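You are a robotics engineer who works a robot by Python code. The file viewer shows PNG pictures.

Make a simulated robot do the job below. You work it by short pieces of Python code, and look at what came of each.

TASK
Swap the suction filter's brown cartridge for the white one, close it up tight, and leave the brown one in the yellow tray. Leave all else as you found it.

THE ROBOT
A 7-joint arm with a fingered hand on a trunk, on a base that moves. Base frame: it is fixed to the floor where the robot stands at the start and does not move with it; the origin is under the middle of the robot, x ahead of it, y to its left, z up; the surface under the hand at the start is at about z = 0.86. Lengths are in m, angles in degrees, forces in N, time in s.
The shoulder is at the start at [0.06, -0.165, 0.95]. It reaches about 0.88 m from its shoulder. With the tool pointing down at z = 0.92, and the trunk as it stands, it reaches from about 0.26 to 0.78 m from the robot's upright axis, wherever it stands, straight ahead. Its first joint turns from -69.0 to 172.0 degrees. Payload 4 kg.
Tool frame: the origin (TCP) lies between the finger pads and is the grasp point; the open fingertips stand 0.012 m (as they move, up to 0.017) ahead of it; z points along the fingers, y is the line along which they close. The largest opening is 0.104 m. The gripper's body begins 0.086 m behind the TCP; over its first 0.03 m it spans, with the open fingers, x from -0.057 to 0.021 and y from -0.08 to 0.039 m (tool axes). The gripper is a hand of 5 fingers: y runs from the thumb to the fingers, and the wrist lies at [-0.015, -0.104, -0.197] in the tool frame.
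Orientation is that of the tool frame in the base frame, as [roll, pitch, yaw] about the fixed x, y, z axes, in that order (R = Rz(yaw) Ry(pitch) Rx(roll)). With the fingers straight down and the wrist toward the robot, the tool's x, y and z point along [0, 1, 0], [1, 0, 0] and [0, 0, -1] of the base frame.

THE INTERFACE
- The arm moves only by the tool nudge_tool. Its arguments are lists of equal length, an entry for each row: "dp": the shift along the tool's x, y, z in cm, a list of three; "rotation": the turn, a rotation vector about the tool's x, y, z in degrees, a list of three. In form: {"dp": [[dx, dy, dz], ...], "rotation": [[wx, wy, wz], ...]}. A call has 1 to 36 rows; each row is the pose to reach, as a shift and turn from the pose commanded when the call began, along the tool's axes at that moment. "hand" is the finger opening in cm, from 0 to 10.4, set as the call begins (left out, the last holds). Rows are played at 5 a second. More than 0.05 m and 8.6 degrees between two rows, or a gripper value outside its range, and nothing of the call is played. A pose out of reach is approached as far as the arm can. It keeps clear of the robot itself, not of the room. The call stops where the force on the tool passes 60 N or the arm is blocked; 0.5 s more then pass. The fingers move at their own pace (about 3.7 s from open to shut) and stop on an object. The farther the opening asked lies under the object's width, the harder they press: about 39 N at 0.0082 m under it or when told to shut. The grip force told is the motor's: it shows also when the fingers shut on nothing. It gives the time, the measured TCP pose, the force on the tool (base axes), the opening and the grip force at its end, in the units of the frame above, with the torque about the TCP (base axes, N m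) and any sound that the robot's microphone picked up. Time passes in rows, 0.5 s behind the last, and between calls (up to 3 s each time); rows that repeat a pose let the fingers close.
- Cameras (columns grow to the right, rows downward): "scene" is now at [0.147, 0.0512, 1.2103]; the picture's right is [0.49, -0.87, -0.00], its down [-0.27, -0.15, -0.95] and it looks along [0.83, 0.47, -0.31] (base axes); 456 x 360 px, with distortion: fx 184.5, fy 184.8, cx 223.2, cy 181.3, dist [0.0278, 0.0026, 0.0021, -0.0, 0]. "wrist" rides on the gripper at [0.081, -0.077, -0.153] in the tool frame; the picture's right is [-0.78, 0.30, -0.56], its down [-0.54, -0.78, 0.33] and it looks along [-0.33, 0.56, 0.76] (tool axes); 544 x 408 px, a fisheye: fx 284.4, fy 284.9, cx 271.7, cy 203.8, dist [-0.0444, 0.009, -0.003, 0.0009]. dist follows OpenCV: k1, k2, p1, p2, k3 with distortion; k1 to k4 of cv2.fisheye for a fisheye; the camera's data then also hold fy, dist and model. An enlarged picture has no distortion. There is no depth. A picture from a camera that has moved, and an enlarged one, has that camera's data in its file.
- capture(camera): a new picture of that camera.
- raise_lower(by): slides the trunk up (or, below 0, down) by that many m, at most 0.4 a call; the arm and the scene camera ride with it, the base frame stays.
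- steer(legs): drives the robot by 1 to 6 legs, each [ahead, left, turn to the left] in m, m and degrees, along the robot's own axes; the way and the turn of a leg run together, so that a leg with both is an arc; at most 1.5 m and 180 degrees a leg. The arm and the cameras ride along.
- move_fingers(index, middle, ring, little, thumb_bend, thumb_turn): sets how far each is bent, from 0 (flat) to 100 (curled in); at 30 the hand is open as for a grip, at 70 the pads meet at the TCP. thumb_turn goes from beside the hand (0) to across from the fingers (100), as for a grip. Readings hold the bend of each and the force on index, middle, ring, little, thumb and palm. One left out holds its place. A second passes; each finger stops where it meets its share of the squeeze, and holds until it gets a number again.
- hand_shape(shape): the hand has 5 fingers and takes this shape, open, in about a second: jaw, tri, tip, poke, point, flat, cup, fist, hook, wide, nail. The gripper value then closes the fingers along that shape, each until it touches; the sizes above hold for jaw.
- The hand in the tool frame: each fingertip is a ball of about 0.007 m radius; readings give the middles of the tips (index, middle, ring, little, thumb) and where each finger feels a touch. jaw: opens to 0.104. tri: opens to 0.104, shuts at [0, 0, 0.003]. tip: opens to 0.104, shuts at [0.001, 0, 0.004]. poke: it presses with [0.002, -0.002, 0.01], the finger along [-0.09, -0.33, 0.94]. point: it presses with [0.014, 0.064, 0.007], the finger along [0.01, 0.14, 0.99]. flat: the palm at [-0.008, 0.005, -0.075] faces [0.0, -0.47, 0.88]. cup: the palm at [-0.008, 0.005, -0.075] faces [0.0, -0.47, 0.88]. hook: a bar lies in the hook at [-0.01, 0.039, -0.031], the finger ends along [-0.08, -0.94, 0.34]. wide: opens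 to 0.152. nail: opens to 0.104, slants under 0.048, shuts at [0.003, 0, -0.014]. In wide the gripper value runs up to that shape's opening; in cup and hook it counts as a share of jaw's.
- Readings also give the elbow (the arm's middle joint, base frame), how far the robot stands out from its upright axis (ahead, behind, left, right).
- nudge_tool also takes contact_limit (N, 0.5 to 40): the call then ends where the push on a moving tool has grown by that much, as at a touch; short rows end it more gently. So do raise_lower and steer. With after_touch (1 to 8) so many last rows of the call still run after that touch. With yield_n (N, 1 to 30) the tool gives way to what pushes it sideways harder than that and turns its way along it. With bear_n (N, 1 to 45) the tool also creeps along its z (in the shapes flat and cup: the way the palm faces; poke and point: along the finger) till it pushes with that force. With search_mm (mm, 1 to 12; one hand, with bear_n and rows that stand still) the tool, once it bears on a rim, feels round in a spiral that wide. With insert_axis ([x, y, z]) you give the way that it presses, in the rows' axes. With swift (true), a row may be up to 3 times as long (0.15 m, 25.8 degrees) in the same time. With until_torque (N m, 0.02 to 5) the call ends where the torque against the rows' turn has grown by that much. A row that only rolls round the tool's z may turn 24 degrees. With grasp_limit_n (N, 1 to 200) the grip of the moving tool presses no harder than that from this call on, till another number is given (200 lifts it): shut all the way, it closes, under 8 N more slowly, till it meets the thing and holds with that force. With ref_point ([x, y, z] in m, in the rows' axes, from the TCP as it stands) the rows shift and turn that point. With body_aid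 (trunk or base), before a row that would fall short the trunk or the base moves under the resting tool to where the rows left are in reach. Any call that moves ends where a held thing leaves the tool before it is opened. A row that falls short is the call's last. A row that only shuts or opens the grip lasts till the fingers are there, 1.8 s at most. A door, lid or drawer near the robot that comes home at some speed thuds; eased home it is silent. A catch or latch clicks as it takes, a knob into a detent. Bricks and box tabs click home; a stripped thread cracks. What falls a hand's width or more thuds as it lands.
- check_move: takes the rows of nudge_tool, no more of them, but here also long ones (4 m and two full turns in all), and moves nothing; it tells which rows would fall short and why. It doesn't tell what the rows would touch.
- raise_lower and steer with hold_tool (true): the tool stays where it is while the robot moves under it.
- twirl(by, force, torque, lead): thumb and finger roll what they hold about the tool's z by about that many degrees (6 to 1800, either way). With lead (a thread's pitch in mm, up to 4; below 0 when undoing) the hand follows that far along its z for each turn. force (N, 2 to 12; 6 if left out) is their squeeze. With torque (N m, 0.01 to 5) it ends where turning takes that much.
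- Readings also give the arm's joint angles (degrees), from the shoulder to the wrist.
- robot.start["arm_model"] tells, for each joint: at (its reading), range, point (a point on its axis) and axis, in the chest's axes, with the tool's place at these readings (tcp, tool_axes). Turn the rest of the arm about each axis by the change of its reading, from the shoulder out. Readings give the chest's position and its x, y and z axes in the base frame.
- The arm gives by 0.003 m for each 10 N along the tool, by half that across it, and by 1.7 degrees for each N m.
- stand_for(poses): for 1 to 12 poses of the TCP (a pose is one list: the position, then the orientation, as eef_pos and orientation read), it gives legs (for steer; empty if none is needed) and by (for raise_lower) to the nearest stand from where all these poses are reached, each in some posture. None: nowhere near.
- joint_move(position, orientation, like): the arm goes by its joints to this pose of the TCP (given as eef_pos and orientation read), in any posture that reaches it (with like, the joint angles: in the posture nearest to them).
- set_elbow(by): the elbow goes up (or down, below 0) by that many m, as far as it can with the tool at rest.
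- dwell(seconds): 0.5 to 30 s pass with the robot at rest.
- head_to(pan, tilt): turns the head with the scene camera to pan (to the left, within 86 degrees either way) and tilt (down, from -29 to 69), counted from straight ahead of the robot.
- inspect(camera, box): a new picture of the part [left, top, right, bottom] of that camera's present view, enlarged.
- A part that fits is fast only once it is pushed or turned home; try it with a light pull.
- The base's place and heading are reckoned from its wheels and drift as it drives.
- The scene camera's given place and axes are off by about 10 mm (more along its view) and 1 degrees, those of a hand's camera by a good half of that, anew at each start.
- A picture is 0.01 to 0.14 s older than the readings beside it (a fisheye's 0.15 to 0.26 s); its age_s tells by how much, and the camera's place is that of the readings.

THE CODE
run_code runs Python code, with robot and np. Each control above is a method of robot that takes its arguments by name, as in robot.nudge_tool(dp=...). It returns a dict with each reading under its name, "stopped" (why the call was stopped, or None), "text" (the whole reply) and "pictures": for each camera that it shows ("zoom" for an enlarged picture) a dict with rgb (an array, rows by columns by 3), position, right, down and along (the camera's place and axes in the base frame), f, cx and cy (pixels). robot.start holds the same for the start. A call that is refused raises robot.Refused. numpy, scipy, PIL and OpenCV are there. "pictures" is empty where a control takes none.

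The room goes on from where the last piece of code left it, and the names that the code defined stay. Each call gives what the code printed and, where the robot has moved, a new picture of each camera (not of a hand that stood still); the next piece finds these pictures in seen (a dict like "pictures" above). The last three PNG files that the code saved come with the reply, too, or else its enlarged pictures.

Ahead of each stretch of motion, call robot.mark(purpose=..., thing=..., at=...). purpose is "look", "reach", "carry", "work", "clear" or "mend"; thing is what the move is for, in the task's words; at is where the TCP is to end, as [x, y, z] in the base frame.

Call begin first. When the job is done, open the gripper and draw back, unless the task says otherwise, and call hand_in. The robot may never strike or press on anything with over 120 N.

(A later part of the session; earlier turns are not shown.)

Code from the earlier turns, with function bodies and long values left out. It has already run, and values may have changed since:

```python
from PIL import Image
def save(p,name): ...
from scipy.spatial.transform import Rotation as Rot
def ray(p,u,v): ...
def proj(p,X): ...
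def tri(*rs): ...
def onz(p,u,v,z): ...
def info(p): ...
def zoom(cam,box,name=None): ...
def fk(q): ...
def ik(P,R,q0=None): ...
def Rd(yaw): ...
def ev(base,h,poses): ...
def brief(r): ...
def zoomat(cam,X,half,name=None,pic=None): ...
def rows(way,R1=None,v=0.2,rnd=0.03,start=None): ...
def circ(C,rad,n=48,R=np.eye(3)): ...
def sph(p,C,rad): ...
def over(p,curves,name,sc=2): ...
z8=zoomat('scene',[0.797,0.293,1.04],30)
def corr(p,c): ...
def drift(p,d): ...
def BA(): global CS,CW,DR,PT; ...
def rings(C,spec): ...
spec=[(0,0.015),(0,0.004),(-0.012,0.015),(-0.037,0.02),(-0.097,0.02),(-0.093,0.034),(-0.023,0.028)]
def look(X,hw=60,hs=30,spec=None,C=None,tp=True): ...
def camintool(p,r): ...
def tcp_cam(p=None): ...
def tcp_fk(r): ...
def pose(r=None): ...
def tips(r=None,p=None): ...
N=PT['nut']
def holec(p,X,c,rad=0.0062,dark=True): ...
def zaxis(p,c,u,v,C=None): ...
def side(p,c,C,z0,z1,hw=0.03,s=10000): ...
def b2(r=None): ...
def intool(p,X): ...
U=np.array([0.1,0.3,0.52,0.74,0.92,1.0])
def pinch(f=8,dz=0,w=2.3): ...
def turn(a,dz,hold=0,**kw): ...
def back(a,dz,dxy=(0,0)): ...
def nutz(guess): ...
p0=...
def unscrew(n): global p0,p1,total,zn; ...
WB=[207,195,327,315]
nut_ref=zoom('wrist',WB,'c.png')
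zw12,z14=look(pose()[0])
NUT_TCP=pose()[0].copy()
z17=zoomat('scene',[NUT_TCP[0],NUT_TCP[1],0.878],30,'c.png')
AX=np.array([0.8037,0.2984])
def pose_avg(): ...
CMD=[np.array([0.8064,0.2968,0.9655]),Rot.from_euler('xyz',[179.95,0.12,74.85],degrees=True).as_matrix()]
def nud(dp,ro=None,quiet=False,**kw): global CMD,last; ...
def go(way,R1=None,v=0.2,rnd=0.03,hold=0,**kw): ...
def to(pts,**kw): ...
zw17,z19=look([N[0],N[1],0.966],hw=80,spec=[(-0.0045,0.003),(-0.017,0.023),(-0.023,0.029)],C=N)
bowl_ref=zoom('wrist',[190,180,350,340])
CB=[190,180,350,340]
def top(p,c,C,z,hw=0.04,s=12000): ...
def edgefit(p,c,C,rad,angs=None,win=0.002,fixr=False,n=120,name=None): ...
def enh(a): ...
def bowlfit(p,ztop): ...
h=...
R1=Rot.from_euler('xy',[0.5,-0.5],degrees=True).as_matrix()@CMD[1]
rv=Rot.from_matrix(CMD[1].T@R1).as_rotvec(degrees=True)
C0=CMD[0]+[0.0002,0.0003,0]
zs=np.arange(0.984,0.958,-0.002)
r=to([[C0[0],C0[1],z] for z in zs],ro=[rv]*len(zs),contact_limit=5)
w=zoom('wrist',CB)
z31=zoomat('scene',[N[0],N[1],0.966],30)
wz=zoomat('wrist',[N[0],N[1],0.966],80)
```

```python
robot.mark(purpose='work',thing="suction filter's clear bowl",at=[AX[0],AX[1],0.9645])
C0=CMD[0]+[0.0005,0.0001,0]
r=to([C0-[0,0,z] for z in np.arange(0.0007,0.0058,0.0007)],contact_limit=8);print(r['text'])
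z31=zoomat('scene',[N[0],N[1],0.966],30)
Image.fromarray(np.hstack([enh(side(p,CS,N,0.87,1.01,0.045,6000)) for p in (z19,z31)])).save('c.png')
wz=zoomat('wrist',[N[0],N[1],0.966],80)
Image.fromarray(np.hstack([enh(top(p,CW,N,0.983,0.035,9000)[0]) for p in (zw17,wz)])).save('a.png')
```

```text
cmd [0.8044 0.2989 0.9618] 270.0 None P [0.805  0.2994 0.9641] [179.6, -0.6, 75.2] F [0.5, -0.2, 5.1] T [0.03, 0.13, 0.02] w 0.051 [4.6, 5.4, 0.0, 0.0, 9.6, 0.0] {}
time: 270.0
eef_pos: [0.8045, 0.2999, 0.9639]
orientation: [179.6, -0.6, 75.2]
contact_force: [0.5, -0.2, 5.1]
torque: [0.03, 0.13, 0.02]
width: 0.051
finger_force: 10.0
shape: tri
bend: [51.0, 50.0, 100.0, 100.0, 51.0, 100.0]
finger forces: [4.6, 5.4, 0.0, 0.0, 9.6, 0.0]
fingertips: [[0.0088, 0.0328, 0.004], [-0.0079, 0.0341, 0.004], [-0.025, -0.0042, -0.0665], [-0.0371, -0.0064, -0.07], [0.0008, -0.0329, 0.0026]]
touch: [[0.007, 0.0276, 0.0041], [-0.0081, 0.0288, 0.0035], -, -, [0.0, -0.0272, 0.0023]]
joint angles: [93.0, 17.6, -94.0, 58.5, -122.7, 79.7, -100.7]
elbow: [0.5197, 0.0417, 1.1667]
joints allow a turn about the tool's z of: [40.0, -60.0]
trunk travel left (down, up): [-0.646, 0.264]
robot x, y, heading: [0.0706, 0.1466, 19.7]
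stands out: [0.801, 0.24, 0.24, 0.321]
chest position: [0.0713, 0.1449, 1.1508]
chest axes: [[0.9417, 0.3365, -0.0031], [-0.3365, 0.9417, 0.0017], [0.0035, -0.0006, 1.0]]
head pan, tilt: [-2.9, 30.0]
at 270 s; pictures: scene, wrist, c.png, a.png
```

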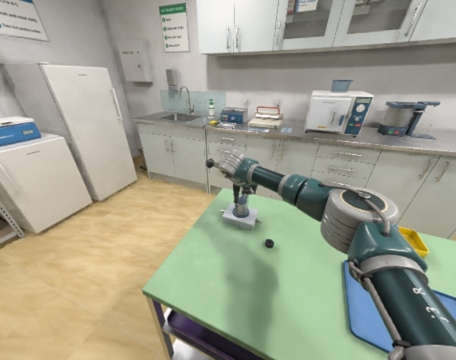

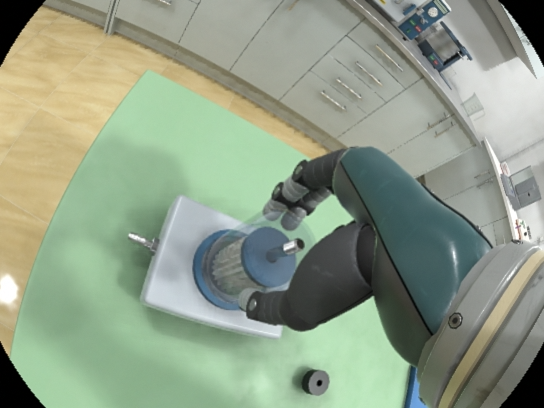

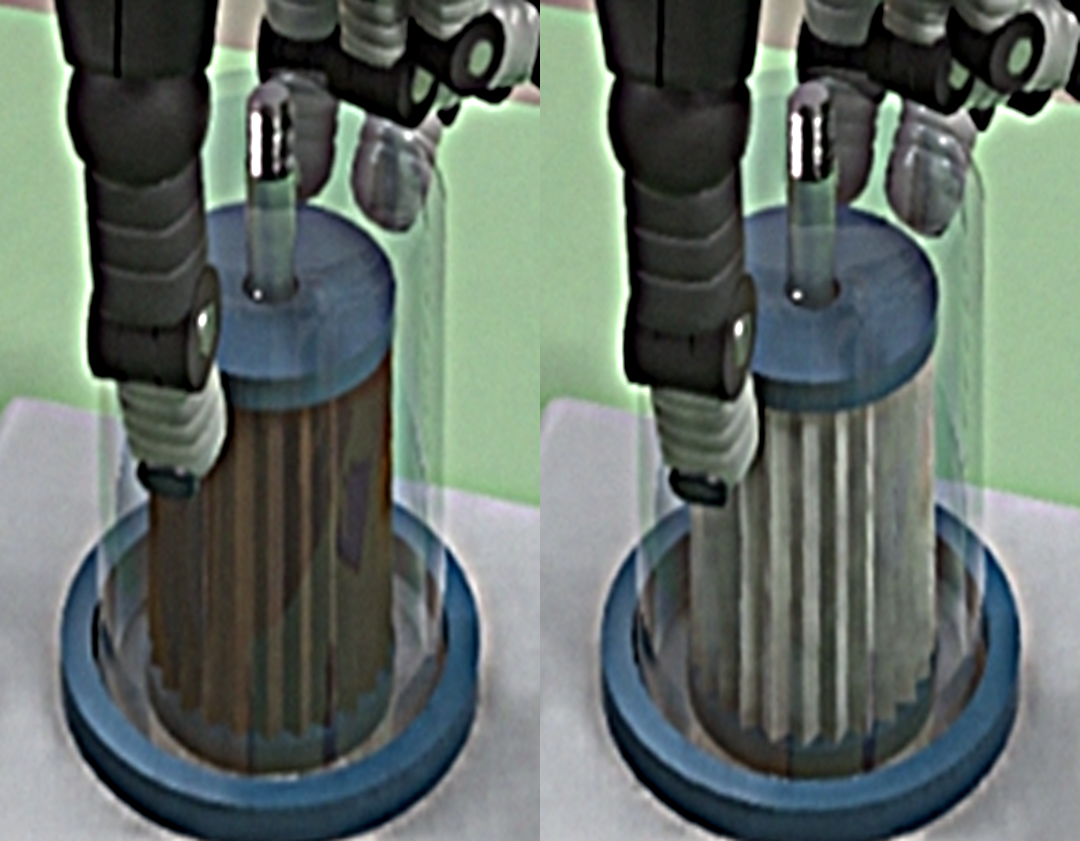

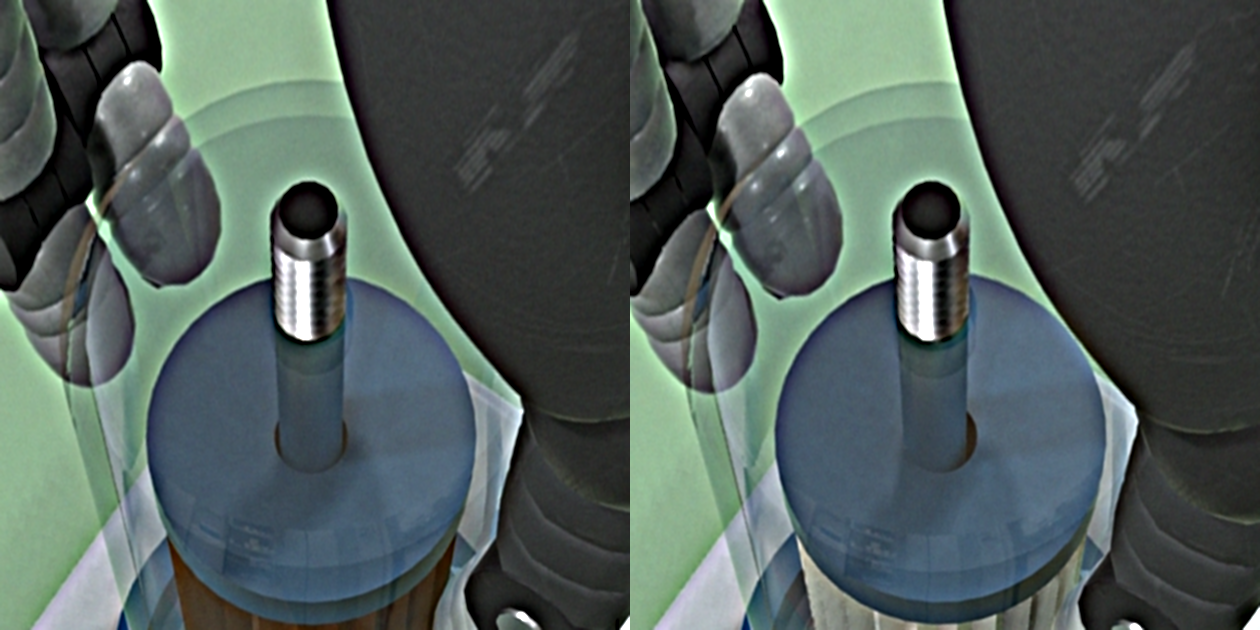

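```python
C0=CMD[0].copy()
robot.mark(purpose='clear',thing="suction filter's clear bowl",at=list(C0+[0,0,0.04]))
r=to([C0+[0,0,z] for z in (0.001,0.002,0.002,0.003,0.009,0.022,0.04)],hand=7.6)
u,v=holec(z17,[NUT_TCP[0],NUT_TCP[1],0.878],CS);NT=onz(corr(z17,CS),u,v,0.878);print(NT)
robot.mark(purpose='reach',thing="suction filter's nut",at=[NT[0],NT[1],0.876])
r=go([[C0[0],C0[1],1.04],[NT[0],NT[1],1.035],[NT[0],NT[1],0.915]],Rd(100),v=0.2,rnd=0.035)
last=robot.hand_shape(shape='tip');b2()
zw25,z32=look(NT,spec=spec[:3],C=NT)
```

```text
cmd [0.8044 0.2989 1.0018] 271.9 None P [0.8032 0.3006 1.0002] [179.6, -0.6, 75.2] F [-0.3, 0.1, 0.6] T [-0.02, -0.03, -0.01] w 0.0766 [0.0, 0.1, 0.0, 0.0, 0.0, 0.0] {}
[0.6991 0.17   0.878 ]
cmd [0.6991 0.17   0.915 ] 274.8 None P [0.699  0.1707 0.9138] [180.0, -0.2, 100.0] F [0.0, 0.1, 1.4] T [0.0, 0.01, 0.0] w 0.0766 [0.0, 0.0, 0.0, 0.1, 0.0, 0.0] {}
275.7 None P [0.699  0.1708 0.914 ] [180.0, -0.2, 100.0] F [0.2, 0.1, 0.0] T [0.0, 0.0, -0.02] w 0.0923 [0.0, 0.1, 0.0, 0.1, 0.1, 0.0] {}
at 277 s; pictures: scene, wrist, a.png, b.png
```

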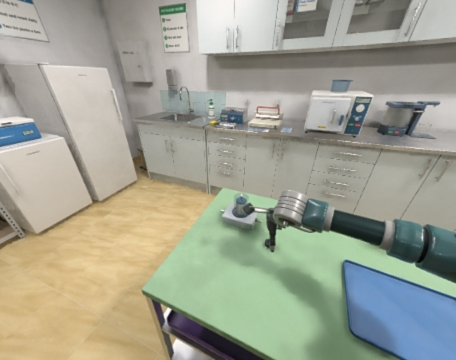

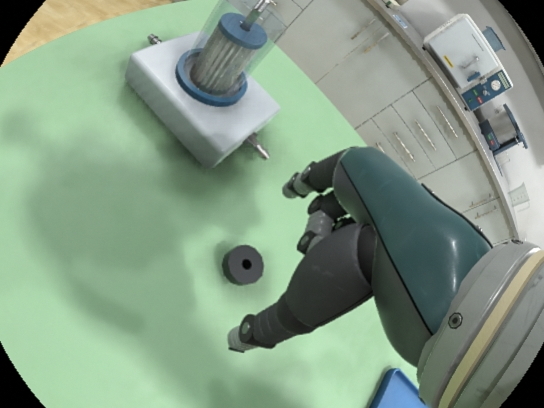

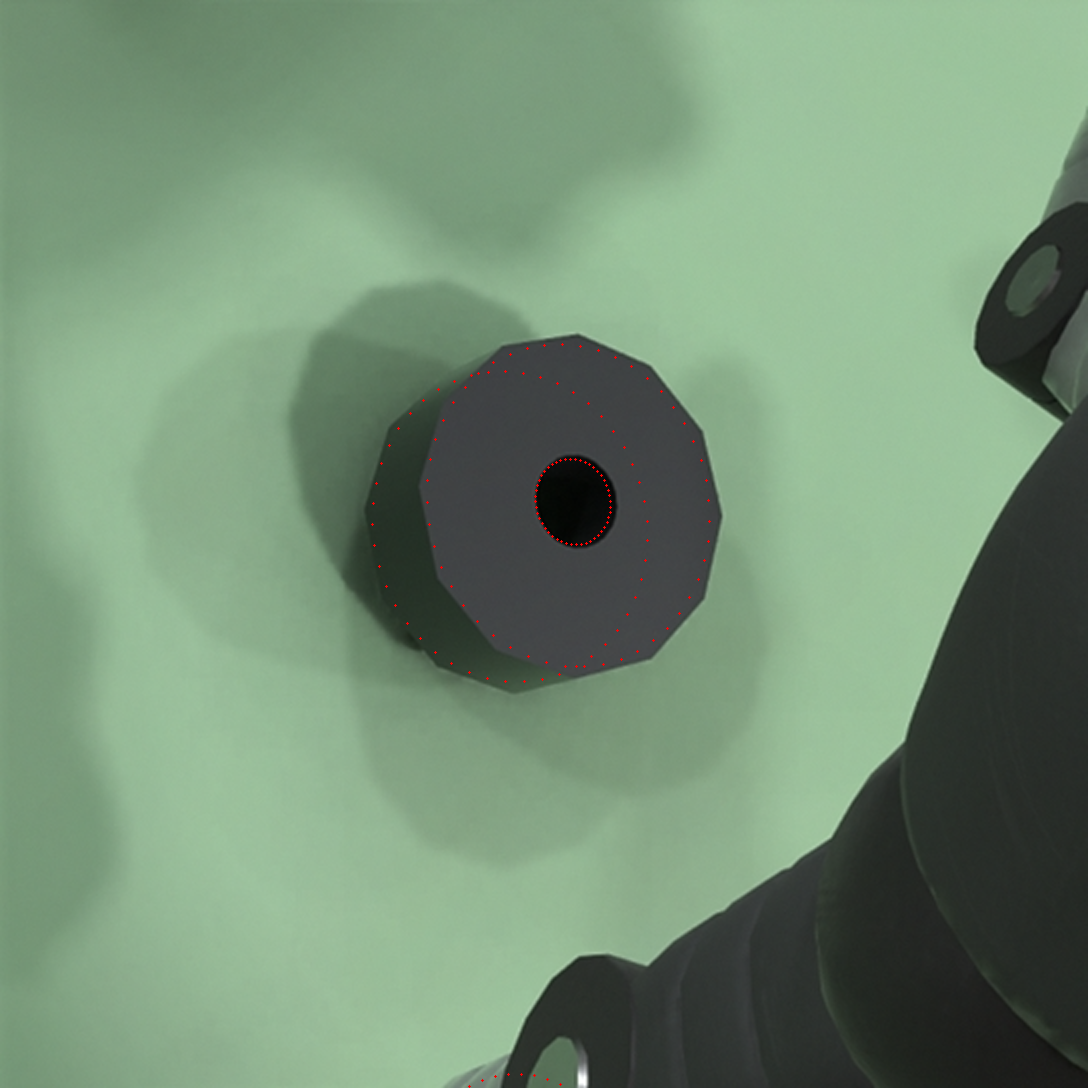

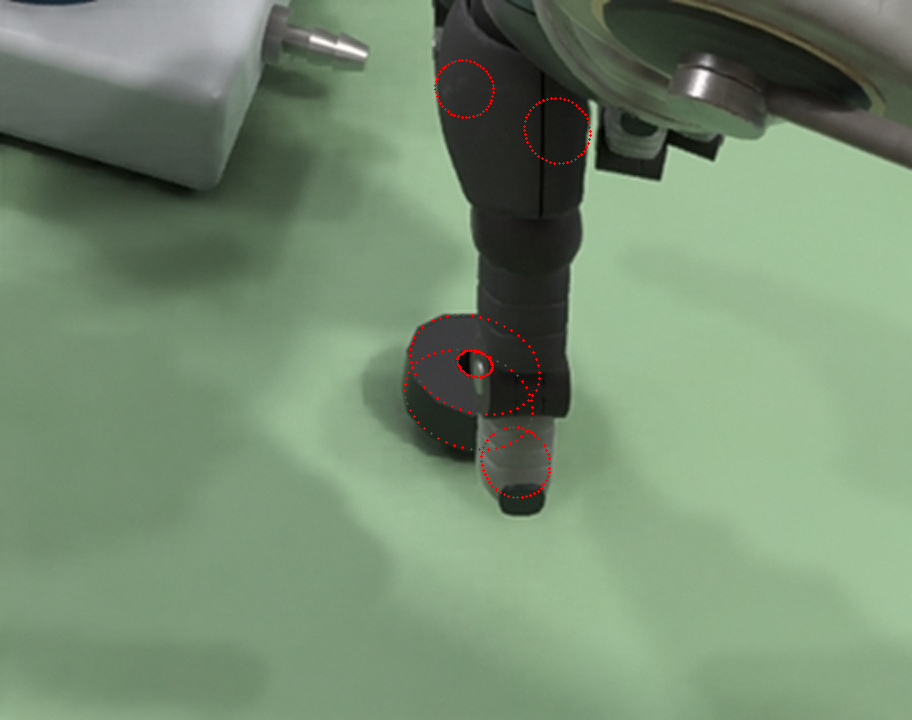

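```python
G=[0.6991,0.1693,0.8768]
r=go([G],None,v=0.04,hand=4.0)
w=zoom('wrist',WB)
def nutin(p,dz=0.002):
    P,R=tcp_cam(p);u,v=holec(p,P+[0,0,dz],CW);X=onz(corr(p,CW),u,v,P[2]+dz);return R.T@(X-P),(round(u,1),round(v,1))
print(nutin(nut_ref),nutin(w),nutin(zw12))
Image.fromarray(np.hstack([nut_ref['rgb'],w['rgb']])).save('a.png')
```

```text
cmd [0.6991 0.1693 0.8768] 280.6 None P [0.6991 0.1708 0.8772] [180.0, -0.2, 100.0] F [-0.9, -0.3, -0.9] T [-0.01, -0.02, -0.02] w 0.0377 [0.1, 0.1, 0.0, 0.0, 0.0, 0.1] {}
(array([ 0.0004, -0.0006, -0.002 ]), (np.float64(294.2), np.float64(255.0))) (array([-0.0006,  0.0001, -0.002 ]), (np.float64(300.4), np.float64(254.0))) (array([ 0.0004, -0.0013, -0.002 ]), (np.float64(273.8), np.float64(259.9)))
at 281 s; pictures: scene, wrist, a.png
```

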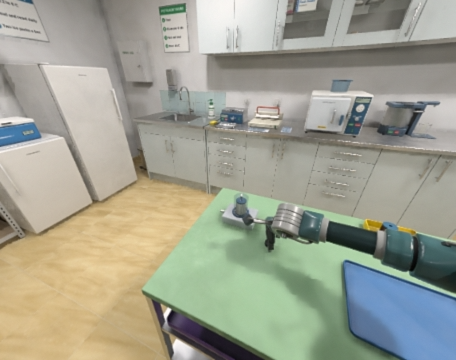

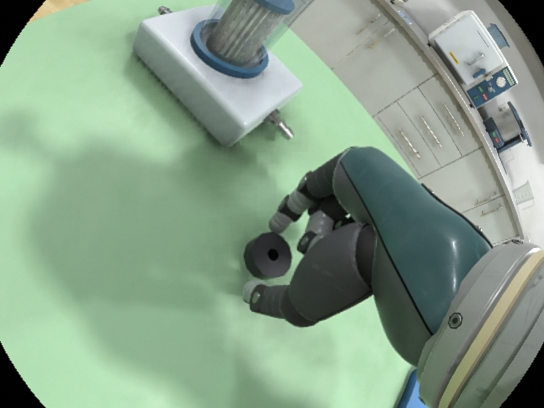

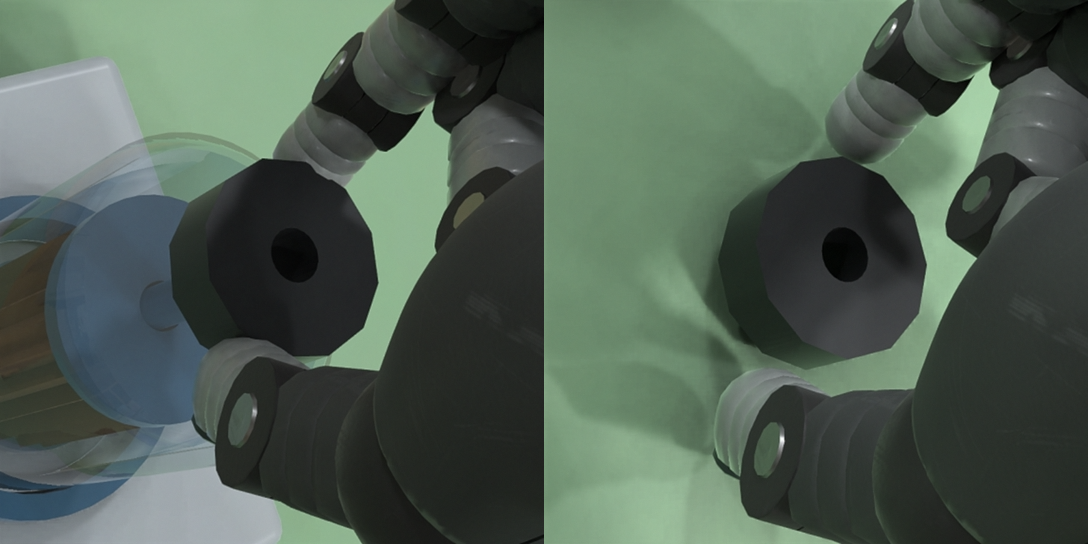

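```python
r=nud([[-0.05,0,0]],hand=2.3,grasp_limit_n=8)
if min(r['finger forces'][0],r['finger forces'][4])>2.5:
    robot.mark(purpose='carry',thing="suction filter's nut",at=[AX[0],AX[1],1.004])
    C0=CMD[0].copy()
    r=go([[C0[0],C0[1],1.04],[AX[0],AX[1]-0.0005,1.05],[AX[0],AX[1]-0.0005,1.017]],Rd(126),v=0.2,rnd=0.05)
    w=zoom('wrist',WB);print(nutin(w),r['joint angles'])
    Image.fromarray(np.hstack([nut_ref['rgb'],w['rgb']])).save('a.png')
    z33=zoomat('scene',[N[0],N[1],0.9977],30)
    wz=zoomat('wrist',[N[0],N[1],0.98],70)
    Image.fromarray(side(z33,CS,N,0.95,1.04,0.03,10000)).save('b.png')
    Image.fromarray(side(wz,CW,N,0.91,1.05,0.03,8000)).save('c.png')
```

```text
cmd [0.6992 0.1688 0.8768] 282.0 None P [0.6992 0.1701 0.8772] [180.0, -0.2, 100.0] F [-0.2, 0.9, -0.9] T [0.0, -0.01, 0.0] w 0.0266 [7.8, 0.1, 0.0, 0.0, 7.9, 0.0] {}
cmd [0.8037 0.2979 1.017 ] 285.0 None P [0.8014 0.2997 1.0168] [179.7, -0.1, 126.0] F [-0.1, -0.9, 0.5] T [0.01, -0.01, 0.02] w 0.0265 [8.0, 0.0, 0.0, 0.0, 7.9, 0.0] {}
(array([-0.0006,  0.0003, -0.002 ]), (np.float64(300.4), np.float64(253.1))) [94.7, 27.9, -86.5, 62.2, -101.5, 61.6, -159.6]
at 285 s; pictures: scene, wrist, a.png, b.png, c.png
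```

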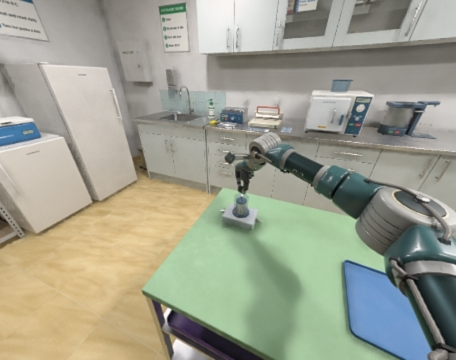

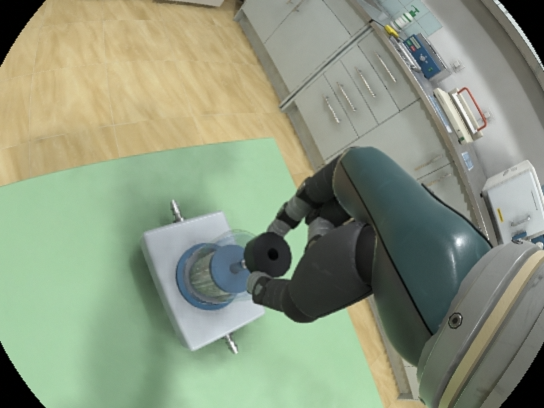

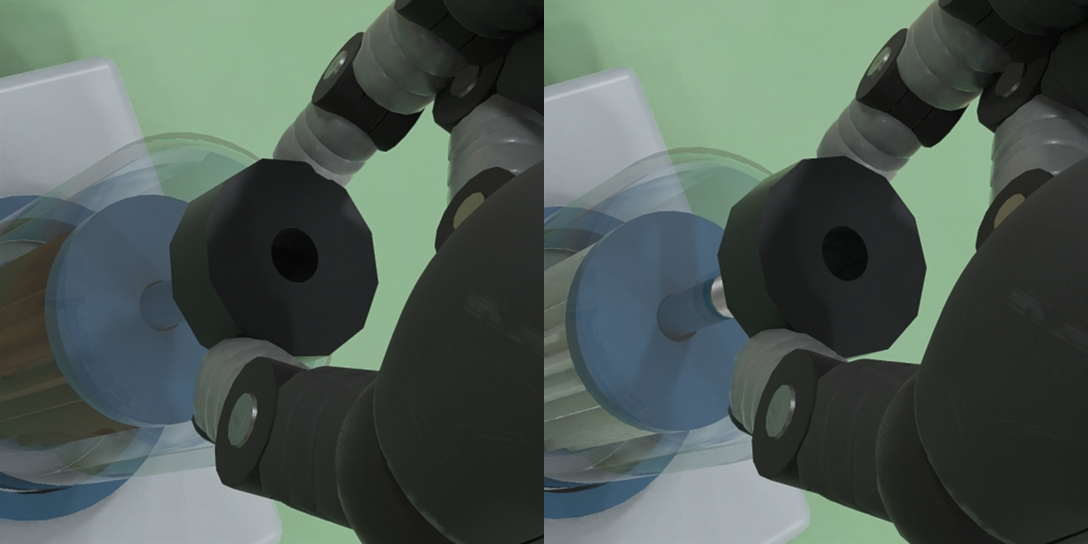

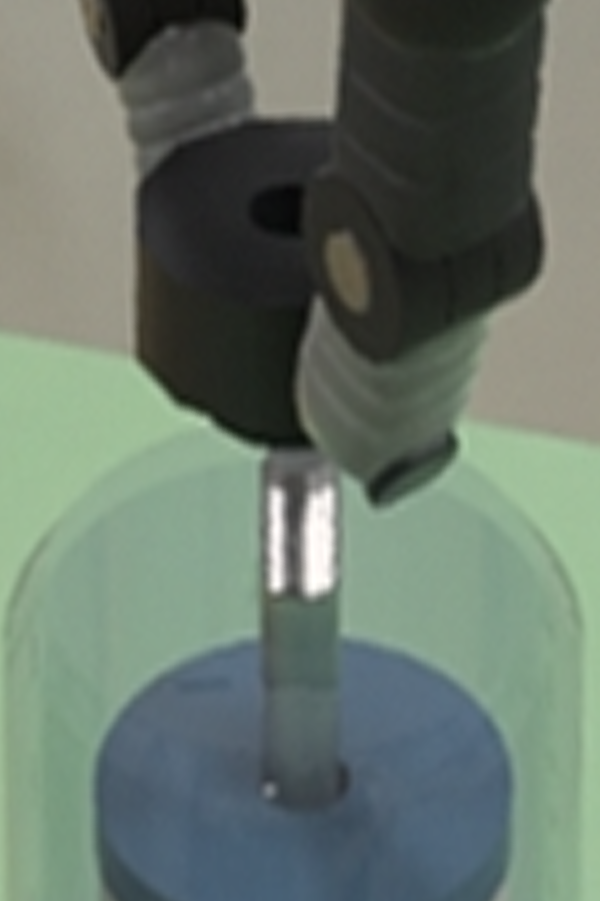

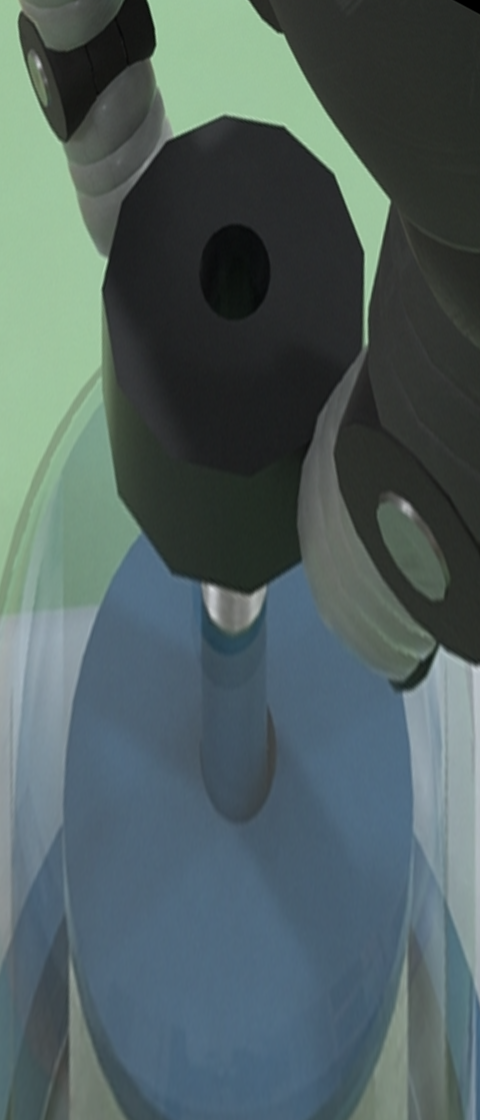

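```python
P,R=tcp_cam(wz)
print('ring',edgefit(wz,CW,[AX[0],AX[1],0.906],0.0296,angs=np.r_[100:260:3],win=0.002,fixr=True))
print('cart',edgefit(wz,CW,[AX[0],AX[1],0.9573],0.021,angs=np.r_[100:260:3],win=0.002))
print('cart ref',edgefit(nut_ref,CW,[AX[0],AX[1],0.9573],0.021,angs=np.r_[100:260:3],win=0.002))
Pr,Rr=tcp_cam(nut_ref);print('nut ref',Pr+Rr@nutin(nut_ref)[0])
print('rod thread start',edgefit(wz,CW,[AX[0],AX[1],0.983],0.004,angs=np.r_[120:240:4],win=0.002,fixr=True))
print('nut',P+R@nutin(w)[0], last['eef_pos'])
def unside(p,c,C,z1,hw,s,x,y):
    q=corr(p,c);d=np.array(C)-q['position'];d[2]=0;d/=np.linalg.norm(d);e=np.array([d[1],-d[0],0])
    X=np.array([C[0],C[1],z1-y/s])+e*(x/s-hw);v=X-q['position'];return q['position'],v/np.linalg.norm(v)
print(tri(unside(z33,CS,N,1.04,0.03,10000,290,209),unside(wz,CW,N,1.05,0.03,8000,235,273)))
print(tri(unside(z33,CS,N,1.04,0.03,10000,301,598),unside(wz,CW,N,1.05,0.03,8000,234,634)))
```

```text
ring (array([0.8036, 0.2984, 0.906 ]), 0.0296, 20, 54)
cart (array([0.8032, 0.2988, 0.9573]), np.float64(0.021290208677439), 37, 54)
cart ref (array([0.8038, 0.2982, 0.9573]), np.float64(0.02096784549931119), 48, 54)
nut ref [0.8035 0.2986 1.0074]
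rod thread start (array([0.8033, 0.298 , 0.983 ]), 0.004, 20, 30)
nut [0.8019 0.2994 1.0188] [0.8015, 0.2984, 1.0185]
(array([0.8006, 0.2992, 1.0207]), [0.0004054227173217006, 0.0004054227173216349])
(array([0.7974, 0.2988, 0.9838]), [0.0016729338294663016, 0.001672933829466355])
at 285 s; pictures: none, as the robot has not moved
```

```python
C0=CMD[0]+[0.0018,-0.0008,0]
zs=[1.0165,1.015,1.013,1.0115,1.010,1.0085,1.007,1.0055,1.0045,1.0035,1.0025]
r=to([[C0[0],C0[1],z] for z in zs],contact_limit=4)
w=zoom('wrist',WB);print(nutin(w))
Image.fromarray(np.hstack([nut_ref['rgb'],w['rgb']])).save('a.png')
X,z34=nutz(1.0055);print(X)
Image.fromarray(np.hstack([side(p,CS,N,0.94,1.02,0.025) for p in (p0,z34)])).save('b.png')
```

```text
cmd [0.8055 0.2971 1.0025] 287.5 None P [0.8053 0.2978 1.0028] [179.7, 0.0, 125.9] F [-1.9, -0.4, 0.3] T [0.0, 0.03, 0.03] w 0.0264 [7.1, 0.0, 0.0, 0.0, 8.3, 0.0] {}
(array([-0.0005, -0.0002, -0.002 ]), (np.float64(299.2), np.float64(255.5)))
[0.8035 0.2996 1.0055]
at 288 s; pictures: scene, wrist, a.png, b.png
```

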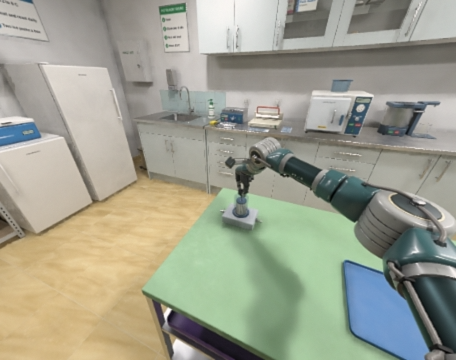

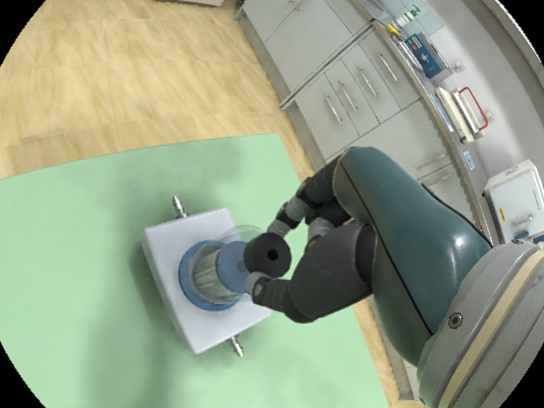

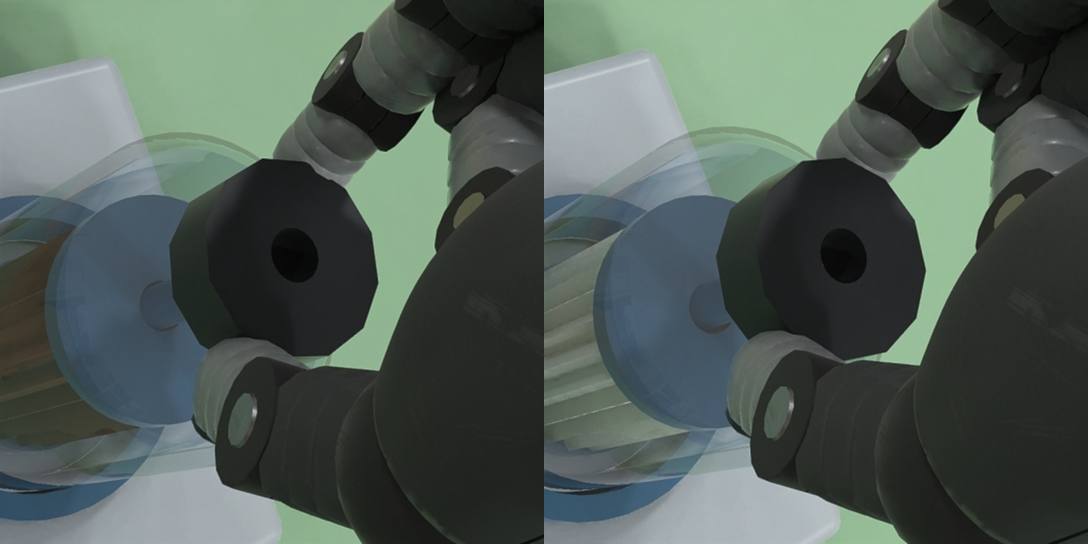

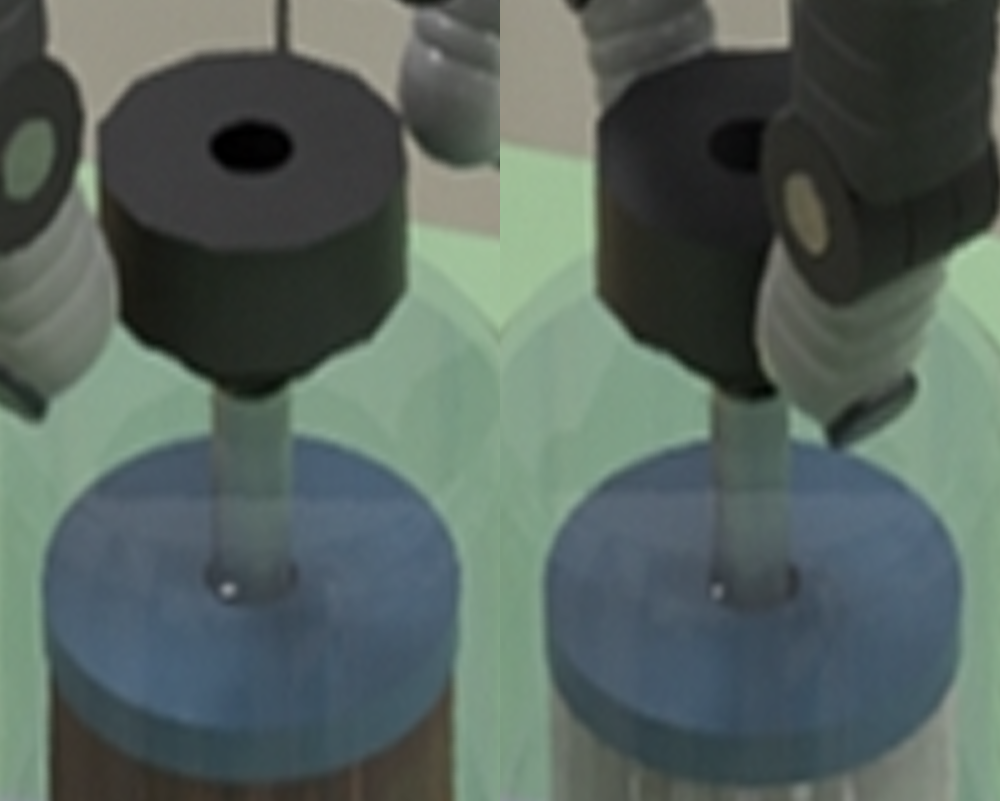

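```python
robot.mark(purpose='work',thing="suction filter's nut",at=[AX[0],AX[1],0.998])
d=(np.array([0.8043,0.2976,1.0012])-CMD[0])@CMD[1]*100
r=nud([d*min(1,x*3) for x in U],[[0,0,78*x] for x in U],until_torque=0.2)
X,p1=nutz(1.005);print('nut',X);zn=X[2];tot2=78
def screw(n,zstop=1.0009):
    global zn,tot2,p1
    for i in range(n):
        zg=zn-0.0024
        back(-80,(CMD[0][2]-zg)*100)
        pinch(8)
        r=turn(80,0.028+0.05,until_torque=0.2);tot2+=80
        X,p1=nutz(zn);print('   total',tot2,'nut',X,'sank',zn-X[2]);zn=X[2]
        if r['stopped'] or zn<zstop or abs(r['torque'][2])>0.12: break
    Image.fromarray(np.hstack([side(p,CS,N,0.94,1.02,0.025) for p in (z8,p1)])).save('b.png')
if not r['stopped']: screw(3)
```

```text
cmd [0.8043 0.2976 1.0012] 289.1 None P [0.8044 0.2984 1.0022] [180.0, -0.3, 47.8] F [2.2, -1.0, 2.3] T [-0.04, -0.04, 0.04] w 0.0265 [9.4, 0.0, 0.0, 0.0, 7.0, 0.1] {}
nut [0.8037 0.2983 1.0053]
cmd [0.8043 0.2976 1.0029] 292.0 None P [0.8044 0.2982 1.0033] [179.7, 0.1, 128.0] F [-0.9, 0.2, 0.2] T [-0.01, -0.01, 0.0] w 0.042 [0.1, 0.0, 0.0, 0.1, 0.1, 0.1] {}
cmd [0.8043 0.2976 1.0029] 293.5 None P [0.8044 0.2984 1.0033] [179.8, 0.0, 127.8] F [0.06, 0.2, 0.16] T [0.01, -0.02, 0.02] w 0.0283 [6.3, 0.0, 0.0, 0.0, 5.7, 0.0] {}
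cmd [0.8043 0.2976 1.0021] 295.4 None P [0.8046 0.2986 1.0013] [179.9, 0.0, 48.0] F [1.7, -0.5, 0.6] T [-0.04, -0.04, 0.02] w 0.0296 [7.1, 0.0, 0.0, 0.1, 5.1, 0.0] {}
   total 158 nut [0.8037 0.2984 1.005 ] sank 0.00030429566378331607
cmd [0.8043 0.2976 1.0026] 298.1 None P [0.8043 0.3005 1.0013] [179.8, -0.2, 128.2] F [0.9, 0.6, 0.5] T [-0.01, -0.04, 0.01] w 0.0406 [0.0, 0.0, 0.0, 0.0, 0.0, 0.0] {}
cmd [0.8043 0.2976 1.0026] 299.7 None P [0.8037 0.2992 1.0029] [179.8, -0.2, 128.0] F [0.66, 0.25, 0.09] T [0.0, -0.01, 0.01] w 0.0272 [7.4, 0.0, 0.1, 0.0, 6.3, 0.1] {}
cmd [0.8043 0.2976 1.0018] 301.3 None P [0.8051 0.2968 1.0022] [179.8, -0.4, 47.9] F [2.8, -0.5, 0.2] T [-0.01, -0.04, 0.05] w 0.0263 [8.2, 0.0, 0.0, 0.0, 6.1, 0.1] {}
   total 238 nut [0.8037 0.2984 1.0048] sank 0.00019083168623357238
cmd [0.8043 0.2976 1.0024] 304.0 None P [0.8041 0.2982 1.0019] [179.7, 0.4, 128.2] F [-0.9, -0.7, 0.2] T [0.0, 0.01, -0.03] w 0.0388 [0.0, 0.0, 0.0, 0.0, 0.0, 0.0] {}
cmd [0.8043 0.2976 1.0024] 305.6 None P [0.8034 0.2998 1.0013] [179.6, 0.2, 128.0] F [0.34, 0.53, 0.24] T [-0.02, -0.02, 0.01] w 0.0265 [7.6, 0.0, 0.1, 0.1, 6.1, 0.0] {}
cmd [0.8043 0.2976 1.0016] 307.2 None P [0.8052 0.298  1.0009] [179.7, -0.3, 48.1] F [3.3, 0.3, 0.0] T [-0.04, -0.02, 0.05] w 0.0262 [8.3, 0.0, 0.1, 0.0, 6.2, 0.0] {}
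   total 318 nut [0.8037 0.2986 1.0043] sank 0.0004334378670562966
at 307 s; pictures: scene, wrist, b.png
```

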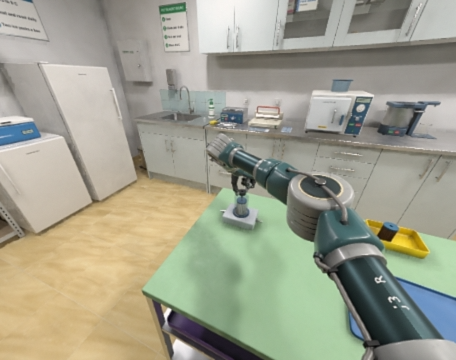

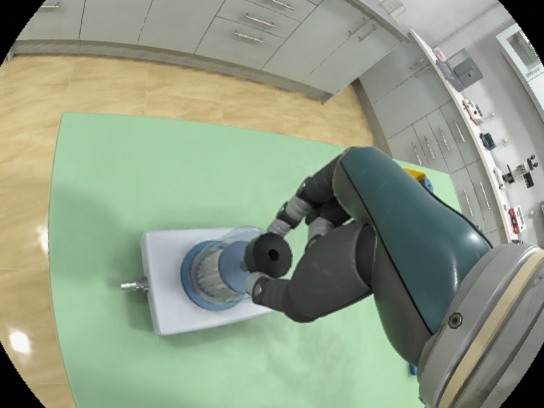

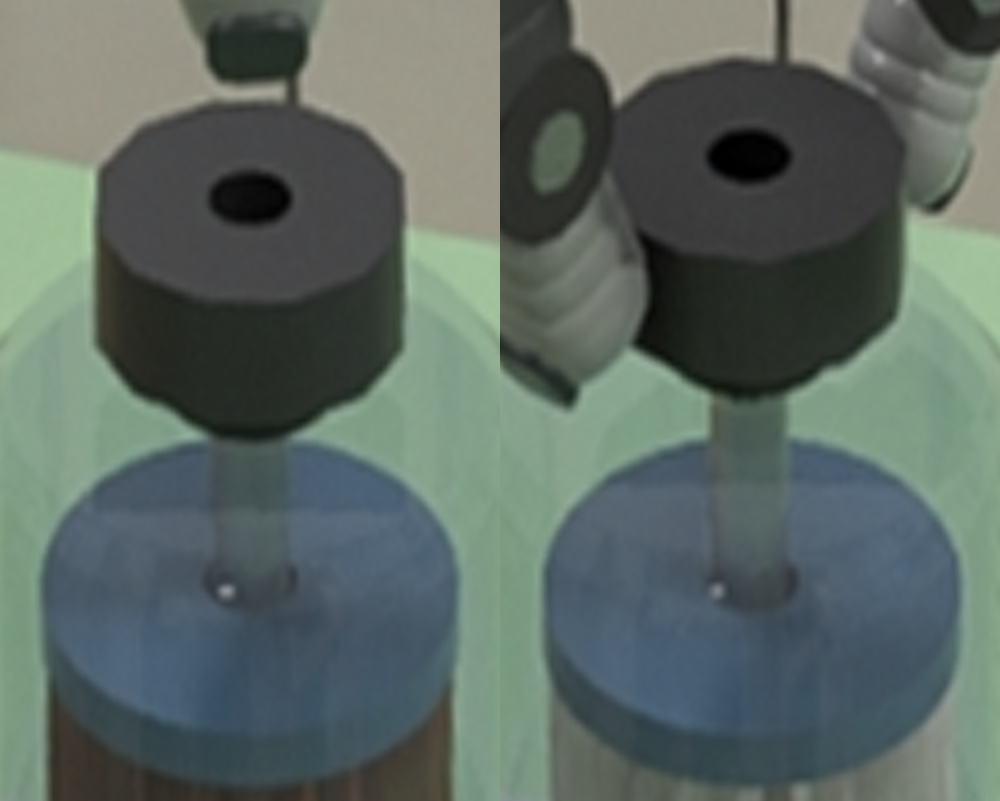

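```python
screw(14,zstop=1.00085)
```

```text
cmd [0.8043 0.2976 1.0019] 310.0 None P [0.804  0.2982 1.0012] [179.9, 0.1, 128.0] F [0.0, 0.8, -0.8] T [-0.04, -0.01, 0.0] w 0.0396 [0.0, 0.1, 0.0, 0.1, 0.0, 0.1] {}
cmd [0.8043 0.2976 1.0019] 311.3 None P [0.8044 0.2982 1.0007] [179.9, -0.1, 128.0] F [0.55, 0.36, 0.04] T [-0.02, 0.02, -0.05] w 0.0286 [7.6, 0.0, 0.0, 0.1, 6.4, 0.1] {}
cmd [0.8043 0.2976 1.0012] 312.9 None P [0.8063 0.2981 1.0012] [179.9, 0.0, 47.9] F [2.9, 0.6, 0.7] T [0.0, 0.01, 0.01] w 0.0273 [7.8, 0.0, 0.0, 0.1, 6.0, 0.0] {}
   total 398 nut [0.8037 0.2984 1.0043] sank 7.914858762192445e-05
cmd [0.8043 0.2976 1.0019] 315.9 None P [0.8041 0.2987 1.0033] [179.8, 0.1, 128.0] F [-0.7, -0.1, 0.4] T [0.02, 0.0, -0.01] w 0.0412 [0.0, 0.0, 0.0, 0.0, 0.0, 0.1] {}
cmd [0.8043 0.2976 1.0019] 317.4 None P [0.8042 0.299  1.0032] [179.9, 0.2, 128.1] F [0.52, 0.4, -0.11] T [-0.02, 0.0, 0.0] w 0.0275 [7.1, 0.0, 0.0, 0.0, 5.8, 0.0] {}
cmd [0.8043 0.2976 1.0011] 319.2 None P [0.8058 0.2986 0.9998] [-179.9, -0.4, 47.8] F [3.3, 0.5, 1.7] T [0.02, -0.05, 0.04] w 0.0273 [8.0, 0.1, 0.0, 0.1, 5.9, 0.0] {}
   total 478 nut [0.8037 0.2983 1.0039] sank 0.00038671224334896337
cmd [0.8043 0.2976 1.0015] 321.9 None P [0.8023 0.2991 1.0002] [179.8, 0.2, 128.1] F [-0.1, -0.2, -0.1] T [-0.02, -0.01, 0.01] w 0.0402 [0.0, 0.1, 0.0, 0.0, 0.0, 0.1] {}
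cmd [0.8043 0.2976 1.0015] 323.3 None P [0.8023 0.2992 0.9996] [179.8, 0.2, 128.0] F [-0.2, 0.2, -0.01] T [-0.02, 0.02, -0.03] w 0.0283 [5.5, 0.0, 0.1, 0.0, 4.9, 0.1] {}
cmd [0.8043 0.2976 1.0007] 324.9 None P [0.8049 0.2987 1.0002] [179.7, -0.1, 47.7] F [3.9, 1.2, 0.1] T [-0.03, 0.01, 0.02] w 0.0274 [8.6, 0.0, 0.1, 0.0, 6.0, 0.0] {}
   total 558 nut [0.8037 0.2984 1.0036] sank 0.00028943407962866985
cmd [0.8043 0.2976 1.0012] 327.6 None P [0.8039 0.2986 1.0022] [179.7, -0.1, 128.2] F [-0.1, -0.4, 0.1] T [-0.01, -0.05, 0.06] w 0.0394 [0.1, 0.0, 0.0, 0.0, 0.1, 0.0] {}
cmd [0.8043 0.2976 1.0012] 329.0 None P [0.8035 0.2983 1.0022] [179.7, -0.1, 128.1] F [0.62, 0.06, -0.11] T [0.0, 0.0, -0.03] w 0.0264 [7.0, 0.1, 0.0, 0.0, 6.5, 0.0] {}
cmd [0.8043 0.2976 1.0004] 330.6 None P [0.8062 0.2977 0.9978] [-179.9, -0.4, 48.1] F [2.4, -1.3, 0.9] T [-0.01, -0.02, 0.01] w 0.0264 [8.3, 0.1, 0.0, 0.0, 6.1, 0.1] {}
   total 638 nut [0.8037 0.2985 1.0033] sank 0.00032219318994819446
cmd [0.8043 0.2976 1.0009] 333.5 None P [0.8021 0.2996 1.0012] [179.8, 0.0, 128.3] F [0.2, -0.5, 0.3] T [0.03, 0.02, 0.01] w 0.0413 [0.0, 0.1, 0.1, 0.0, 0.0, 0.0] {}
cmd [0.8043 0.2976 1.0009] 335.0 None P [0.8031 0.2992 1.0009] [179.8, 0.0, 128.2] F [-0.26, 0.03, 0.21] T [-0.01, -0.01, -0.02] w 0.0278 [6.3, 0.1, 0.1, 0.0, 6.7, 0.1] {}
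cmd [0.8043 0.2976 1.0001] 336.8 None P [0.8048 0.2985 0.9992] [179.9, -0.2, 48.2] F [0.7, 0.2, 2.1] T [-0.04, -0.02, 0.06] w 0.0294 [7.5, 0.0, 0.0, 0.0, 6.7, 0.0] {}
   total 718 nut [0.8037 0.2984 1.0031] sank 0.00015737463329656975
cmd [0.8043 0.2976 1.0007] 340.1 None P [0.8034 0.2996 0.9988] [179.9, 0.1, 128.2] F [-1.5, -0.1, -0.4] T [0.02, 0.01, -0.01] w 0.0407 [0.0, 0.0, 0.1, 0.1, 0.0, 0.1] {}
cmd [0.8043 0.2976 1.0007] 341.7 None P [0.8036 0.3001 0.9986] [179.9, 0.1, 128.3] F [0.51, 0.67, 0.0] T [-0.04, -0.01, 0.01] w 0.0284 [7.1, 0.0, 0.0, 0.0, 5.5, 0.0] {}
cmd [0.8043 0.2976 0.9999] 343.3 None P [0.8069 0.2985 0.9978] [179.7, -0.2, 48.0] F [3.2, -0.6, 0.0] T [0.0, -0.02, 0.04] w 0.0279 [8.2, 0.0, 0.1, 0.2, 6.0, 0.0] {}
   total 798 nut [0.8037 0.2984 1.0029] sank 0.00019835148231428512
cmd [0.8043 0.2976 1.0005] 345.9 None P [0.803  0.2987 0.9999] [179.8, -0.2, 128.1] F [-0.7, -0.3, -0.1] T [0.0, 0.03, -0.01] w 0.0415 [0.0, 0.1, 0.0, 0.0, 0.0, 0.1] {}
cmd [0.8043 0.2976 1.0005] 347.5 None P [0.8031 0.2985 0.9997] [179.8, -0.1, 128.0] F [0.06, 0.25, 0.24] T [0.04, -0.01, -0.01] w 0.0286 [6.3, 0.0, 0.0, 0.0, 6.1, 0.0] {}
cmd [0.8043 0.2976 0.9997] 349.1 None P [0.8052 0.3    0.9993] [-180.0, -0.6, 48.2] F [3.1, 0.6, -0.8] T [-0.03, -0.03, 0.0] w 0.0282 [7.7, 0.1, 0.1, 0.0, 5.6, 0.0] {}
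   total 878 nut [0.8037 0.2984 1.0025] sank 0.00041756503542633716
cmd [0.8043 0.2976 1.0001] 351.7 None P [0.8027 0.2992 0.9986] [179.6, 0.0, 128.2] F [-0.6, 0.6, 0.5] T [-0.02, 0.0, 0.0] w 0.0398 [0.1, 0.0, 0.0, 0.0, 0.0, 0.0] {}
cmd [0.8043 0.2976 1.0001] 353.1 None P [0.8025 0.2998 0.9983] [179.5, -0.2, 128.1] F [-0.04, 0.38, -0.06] T [0.02, -0.03, 0.0] w 0.0253 [6.1, 0.0, 0.0, 0.0, 5.5, 0.1] {}
cmd [0.8043 0.2976 0.9993] 354.9 None P [0.8051 0.2981 0.997 ] [179.8, -0.4, 47.8] F [5.6, 2.4, 0.0] T [0.0, -0.07, 0.03] w 0.0266 [9.5, 0.1, 0.0, 0.0, 7.1, 0.1] {}
   total 958 nut [0.8037 0.2984 1.0023] sank 0.00023195188672353595
cmd [0.8043 0.2976 0.9999] 358.5 None P [0.8039 0.2975 0.9982] [179.9, 0.1, 128.0] F [-0.1, 0.7, -0.6] T [0.02, 0.02, 0.01] w 0.0411 [0.1, 0.1, 0.1, 0.1, 0.0, 0.1] {}
cmd [0.8043 0.2976 0.9999] 360.3 None P [0.804  0.2973 0.9982] [179.8, 0.2, 128.1] F [0.23, -0.32, 0.1] T [-0.04, -0.05, 0.03] w 0.0261 [7.2, 0.0, 0.0, 0.0, 6.7, 0.0] {}
cmd [0.8043 0.2976 0.9991] 361.9 None P [0.8054 0.2996 0.9975] [179.7, -0.1, 47.8] F [2.3, 0.1, 0.3] T [0.01, 0.02, 0.07] w 0.0275 [7.8, 0.0, 0.1, 0.0, 6.4, 0.0] {}
   total 1038 nut [0.8037 0.2984 1.0019] sank 0.0003158199588391142
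cmd [0.8043 0.2976 0.9995] 364.6 None P [0.8038 0.2982 0.9988] [179.8, 0.0, 128.2] F [-0.3, -0.4, 0.5] T [0.0, 0.03, -0.01] w 0.0397 [0.0, 0.1, 0.0, 0.0, 0.1, 0.1] {}
cmd [0.8043 0.2976 0.9995] 366.1 None P [0.8033 0.299  0.9972] [179.8, -0.1, 128.0] F [0.46, 0.27, 0.16] T [-0.04, -0.02, 0.02] w 0.0258 [8.4, 0.0, 0.1, 0.0, 7.2, 0.0] {}
cmd [0.8043 0.2976 0.9988] 367.8 None P [0.8053 0.2985 0.9982] [179.8, -0.3, 48.1] F [4.7, -0.2, -0.3] T [-0.04, -0.06, 0.04] w 0.025 [10.0, 0.0, 0.1, 0.0, 6.3, 0.1] {}
   total 1118 nut [0.8037 0.2984 1.0017] sank 0.0002477223459367295
cmd [0.8043 0.2976 0.9993] 371.4 None P [0.8037 0.2994 0.9981] [179.7, 0.2, 128.0] F [-0.3, 0.1, 1.0] T [0.0, -0.02, 0.0] w 0.0404 [0.1, 0.1, 0.1, 0.0, 0.0, 0.1] {}
cmd [0.8043 0.2976 0.9993] 372.8 None P [0.8033 0.2992 0.9983] [179.7, 0.1, 127.9] F [-0.03, 0.34, 0.18] T [-0.01, -0.03, 0.02] w 0.0249 [6.7, 0.1, 0.0, 0.0, 6.2, 0.0] {}
cmd [0.8043 0.2976 0.9985] 374.4 None P [0.8041 0.2984 0.9972] [-180.0, -0.2, 47.9] F [2.0, -0.7, 0.4] T [-0.04, -0.01, 0.06] w 0.0263 [8.9, 0.0, 0.0, 0.0, 6.4, 0.0] {}
   total 1198 nut [0.8037 0.2984 1.0013] sank 0.00036674024975136277
cmd [0.8043 0.2976 0.9989] 377.1 None P [0.8042 0.3    0.9982] [180.0, 0.2, 128.4] F [0.3, 0.0, 0.0] T [-0.03, -0.01, -0.02] w 0.0424 [0.1, 0.0, 0.0, 0.0, 0.0, 0.0] {}
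cmd [0.8043 0.2976 0.9989] 378.6 None P [0.8044 0.2995 0.9979] [180.0, 0.1, 128.0] F [0.14, -0.05, 0.43] T [0.01, -0.01, 0.0] w 0.0285 [7.7, 0.1, 0.1, 0.0, 7.9, 0.0] {}
cmd [0.8043 0.2976 0.9981] 380.3 None P [0.8041 0.2995 0.9976] [-179.9, -0.3, 47.9] F [3.1, 0.4, 0.2] T [-0.01, 0.0, 0.04] w 0.0284 [8.3, 0.0, 0.1, 0.0, 6.5, 0.0] {}
   total 1278 nut [0.8037 0.2983 1.0012] sank 0.00017306733727018297
cmd [0.8043 0.2976 0.9988] 383.1 None P [0.8023 0.2987 0.9979] [179.8, 0.2, 128.4] F [-0.3, 0.6, -0.9] T [0.01, -0.02, -0.01] w 0.0416 [0.0, 0.0, 0.1, 0.0, 0.1, 0.0] {}
cmd [0.8043 0.2976 0.9988] 384.6 None P [0.8025 0.2991 0.997 ] [179.9, 0.0, 128.1] F [-0.06, 0.07, -0.04] T [0.0, 0.02, -0.03] w 0.029 [6.9, 0.1, 0.0, 0.0, 6.8, 0.0] {}
cmd [0.8043 0.2976 0.998 ] 386.2 None P [0.8055 0.2998 0.9973] [179.7, -0.3, 48.0] F [3.5, 0.8, 0.2] T [0.01, 0.0, 0.02] w 0.0284 [8.5, 0.0, 0.0, 0.0, 6.1, 0.0] {}
   total 1358 nut [0.8037 0.2985 1.0008] sank 0.00035459372733437355
at 386 s; pictures: scene, wrist, b.png
```

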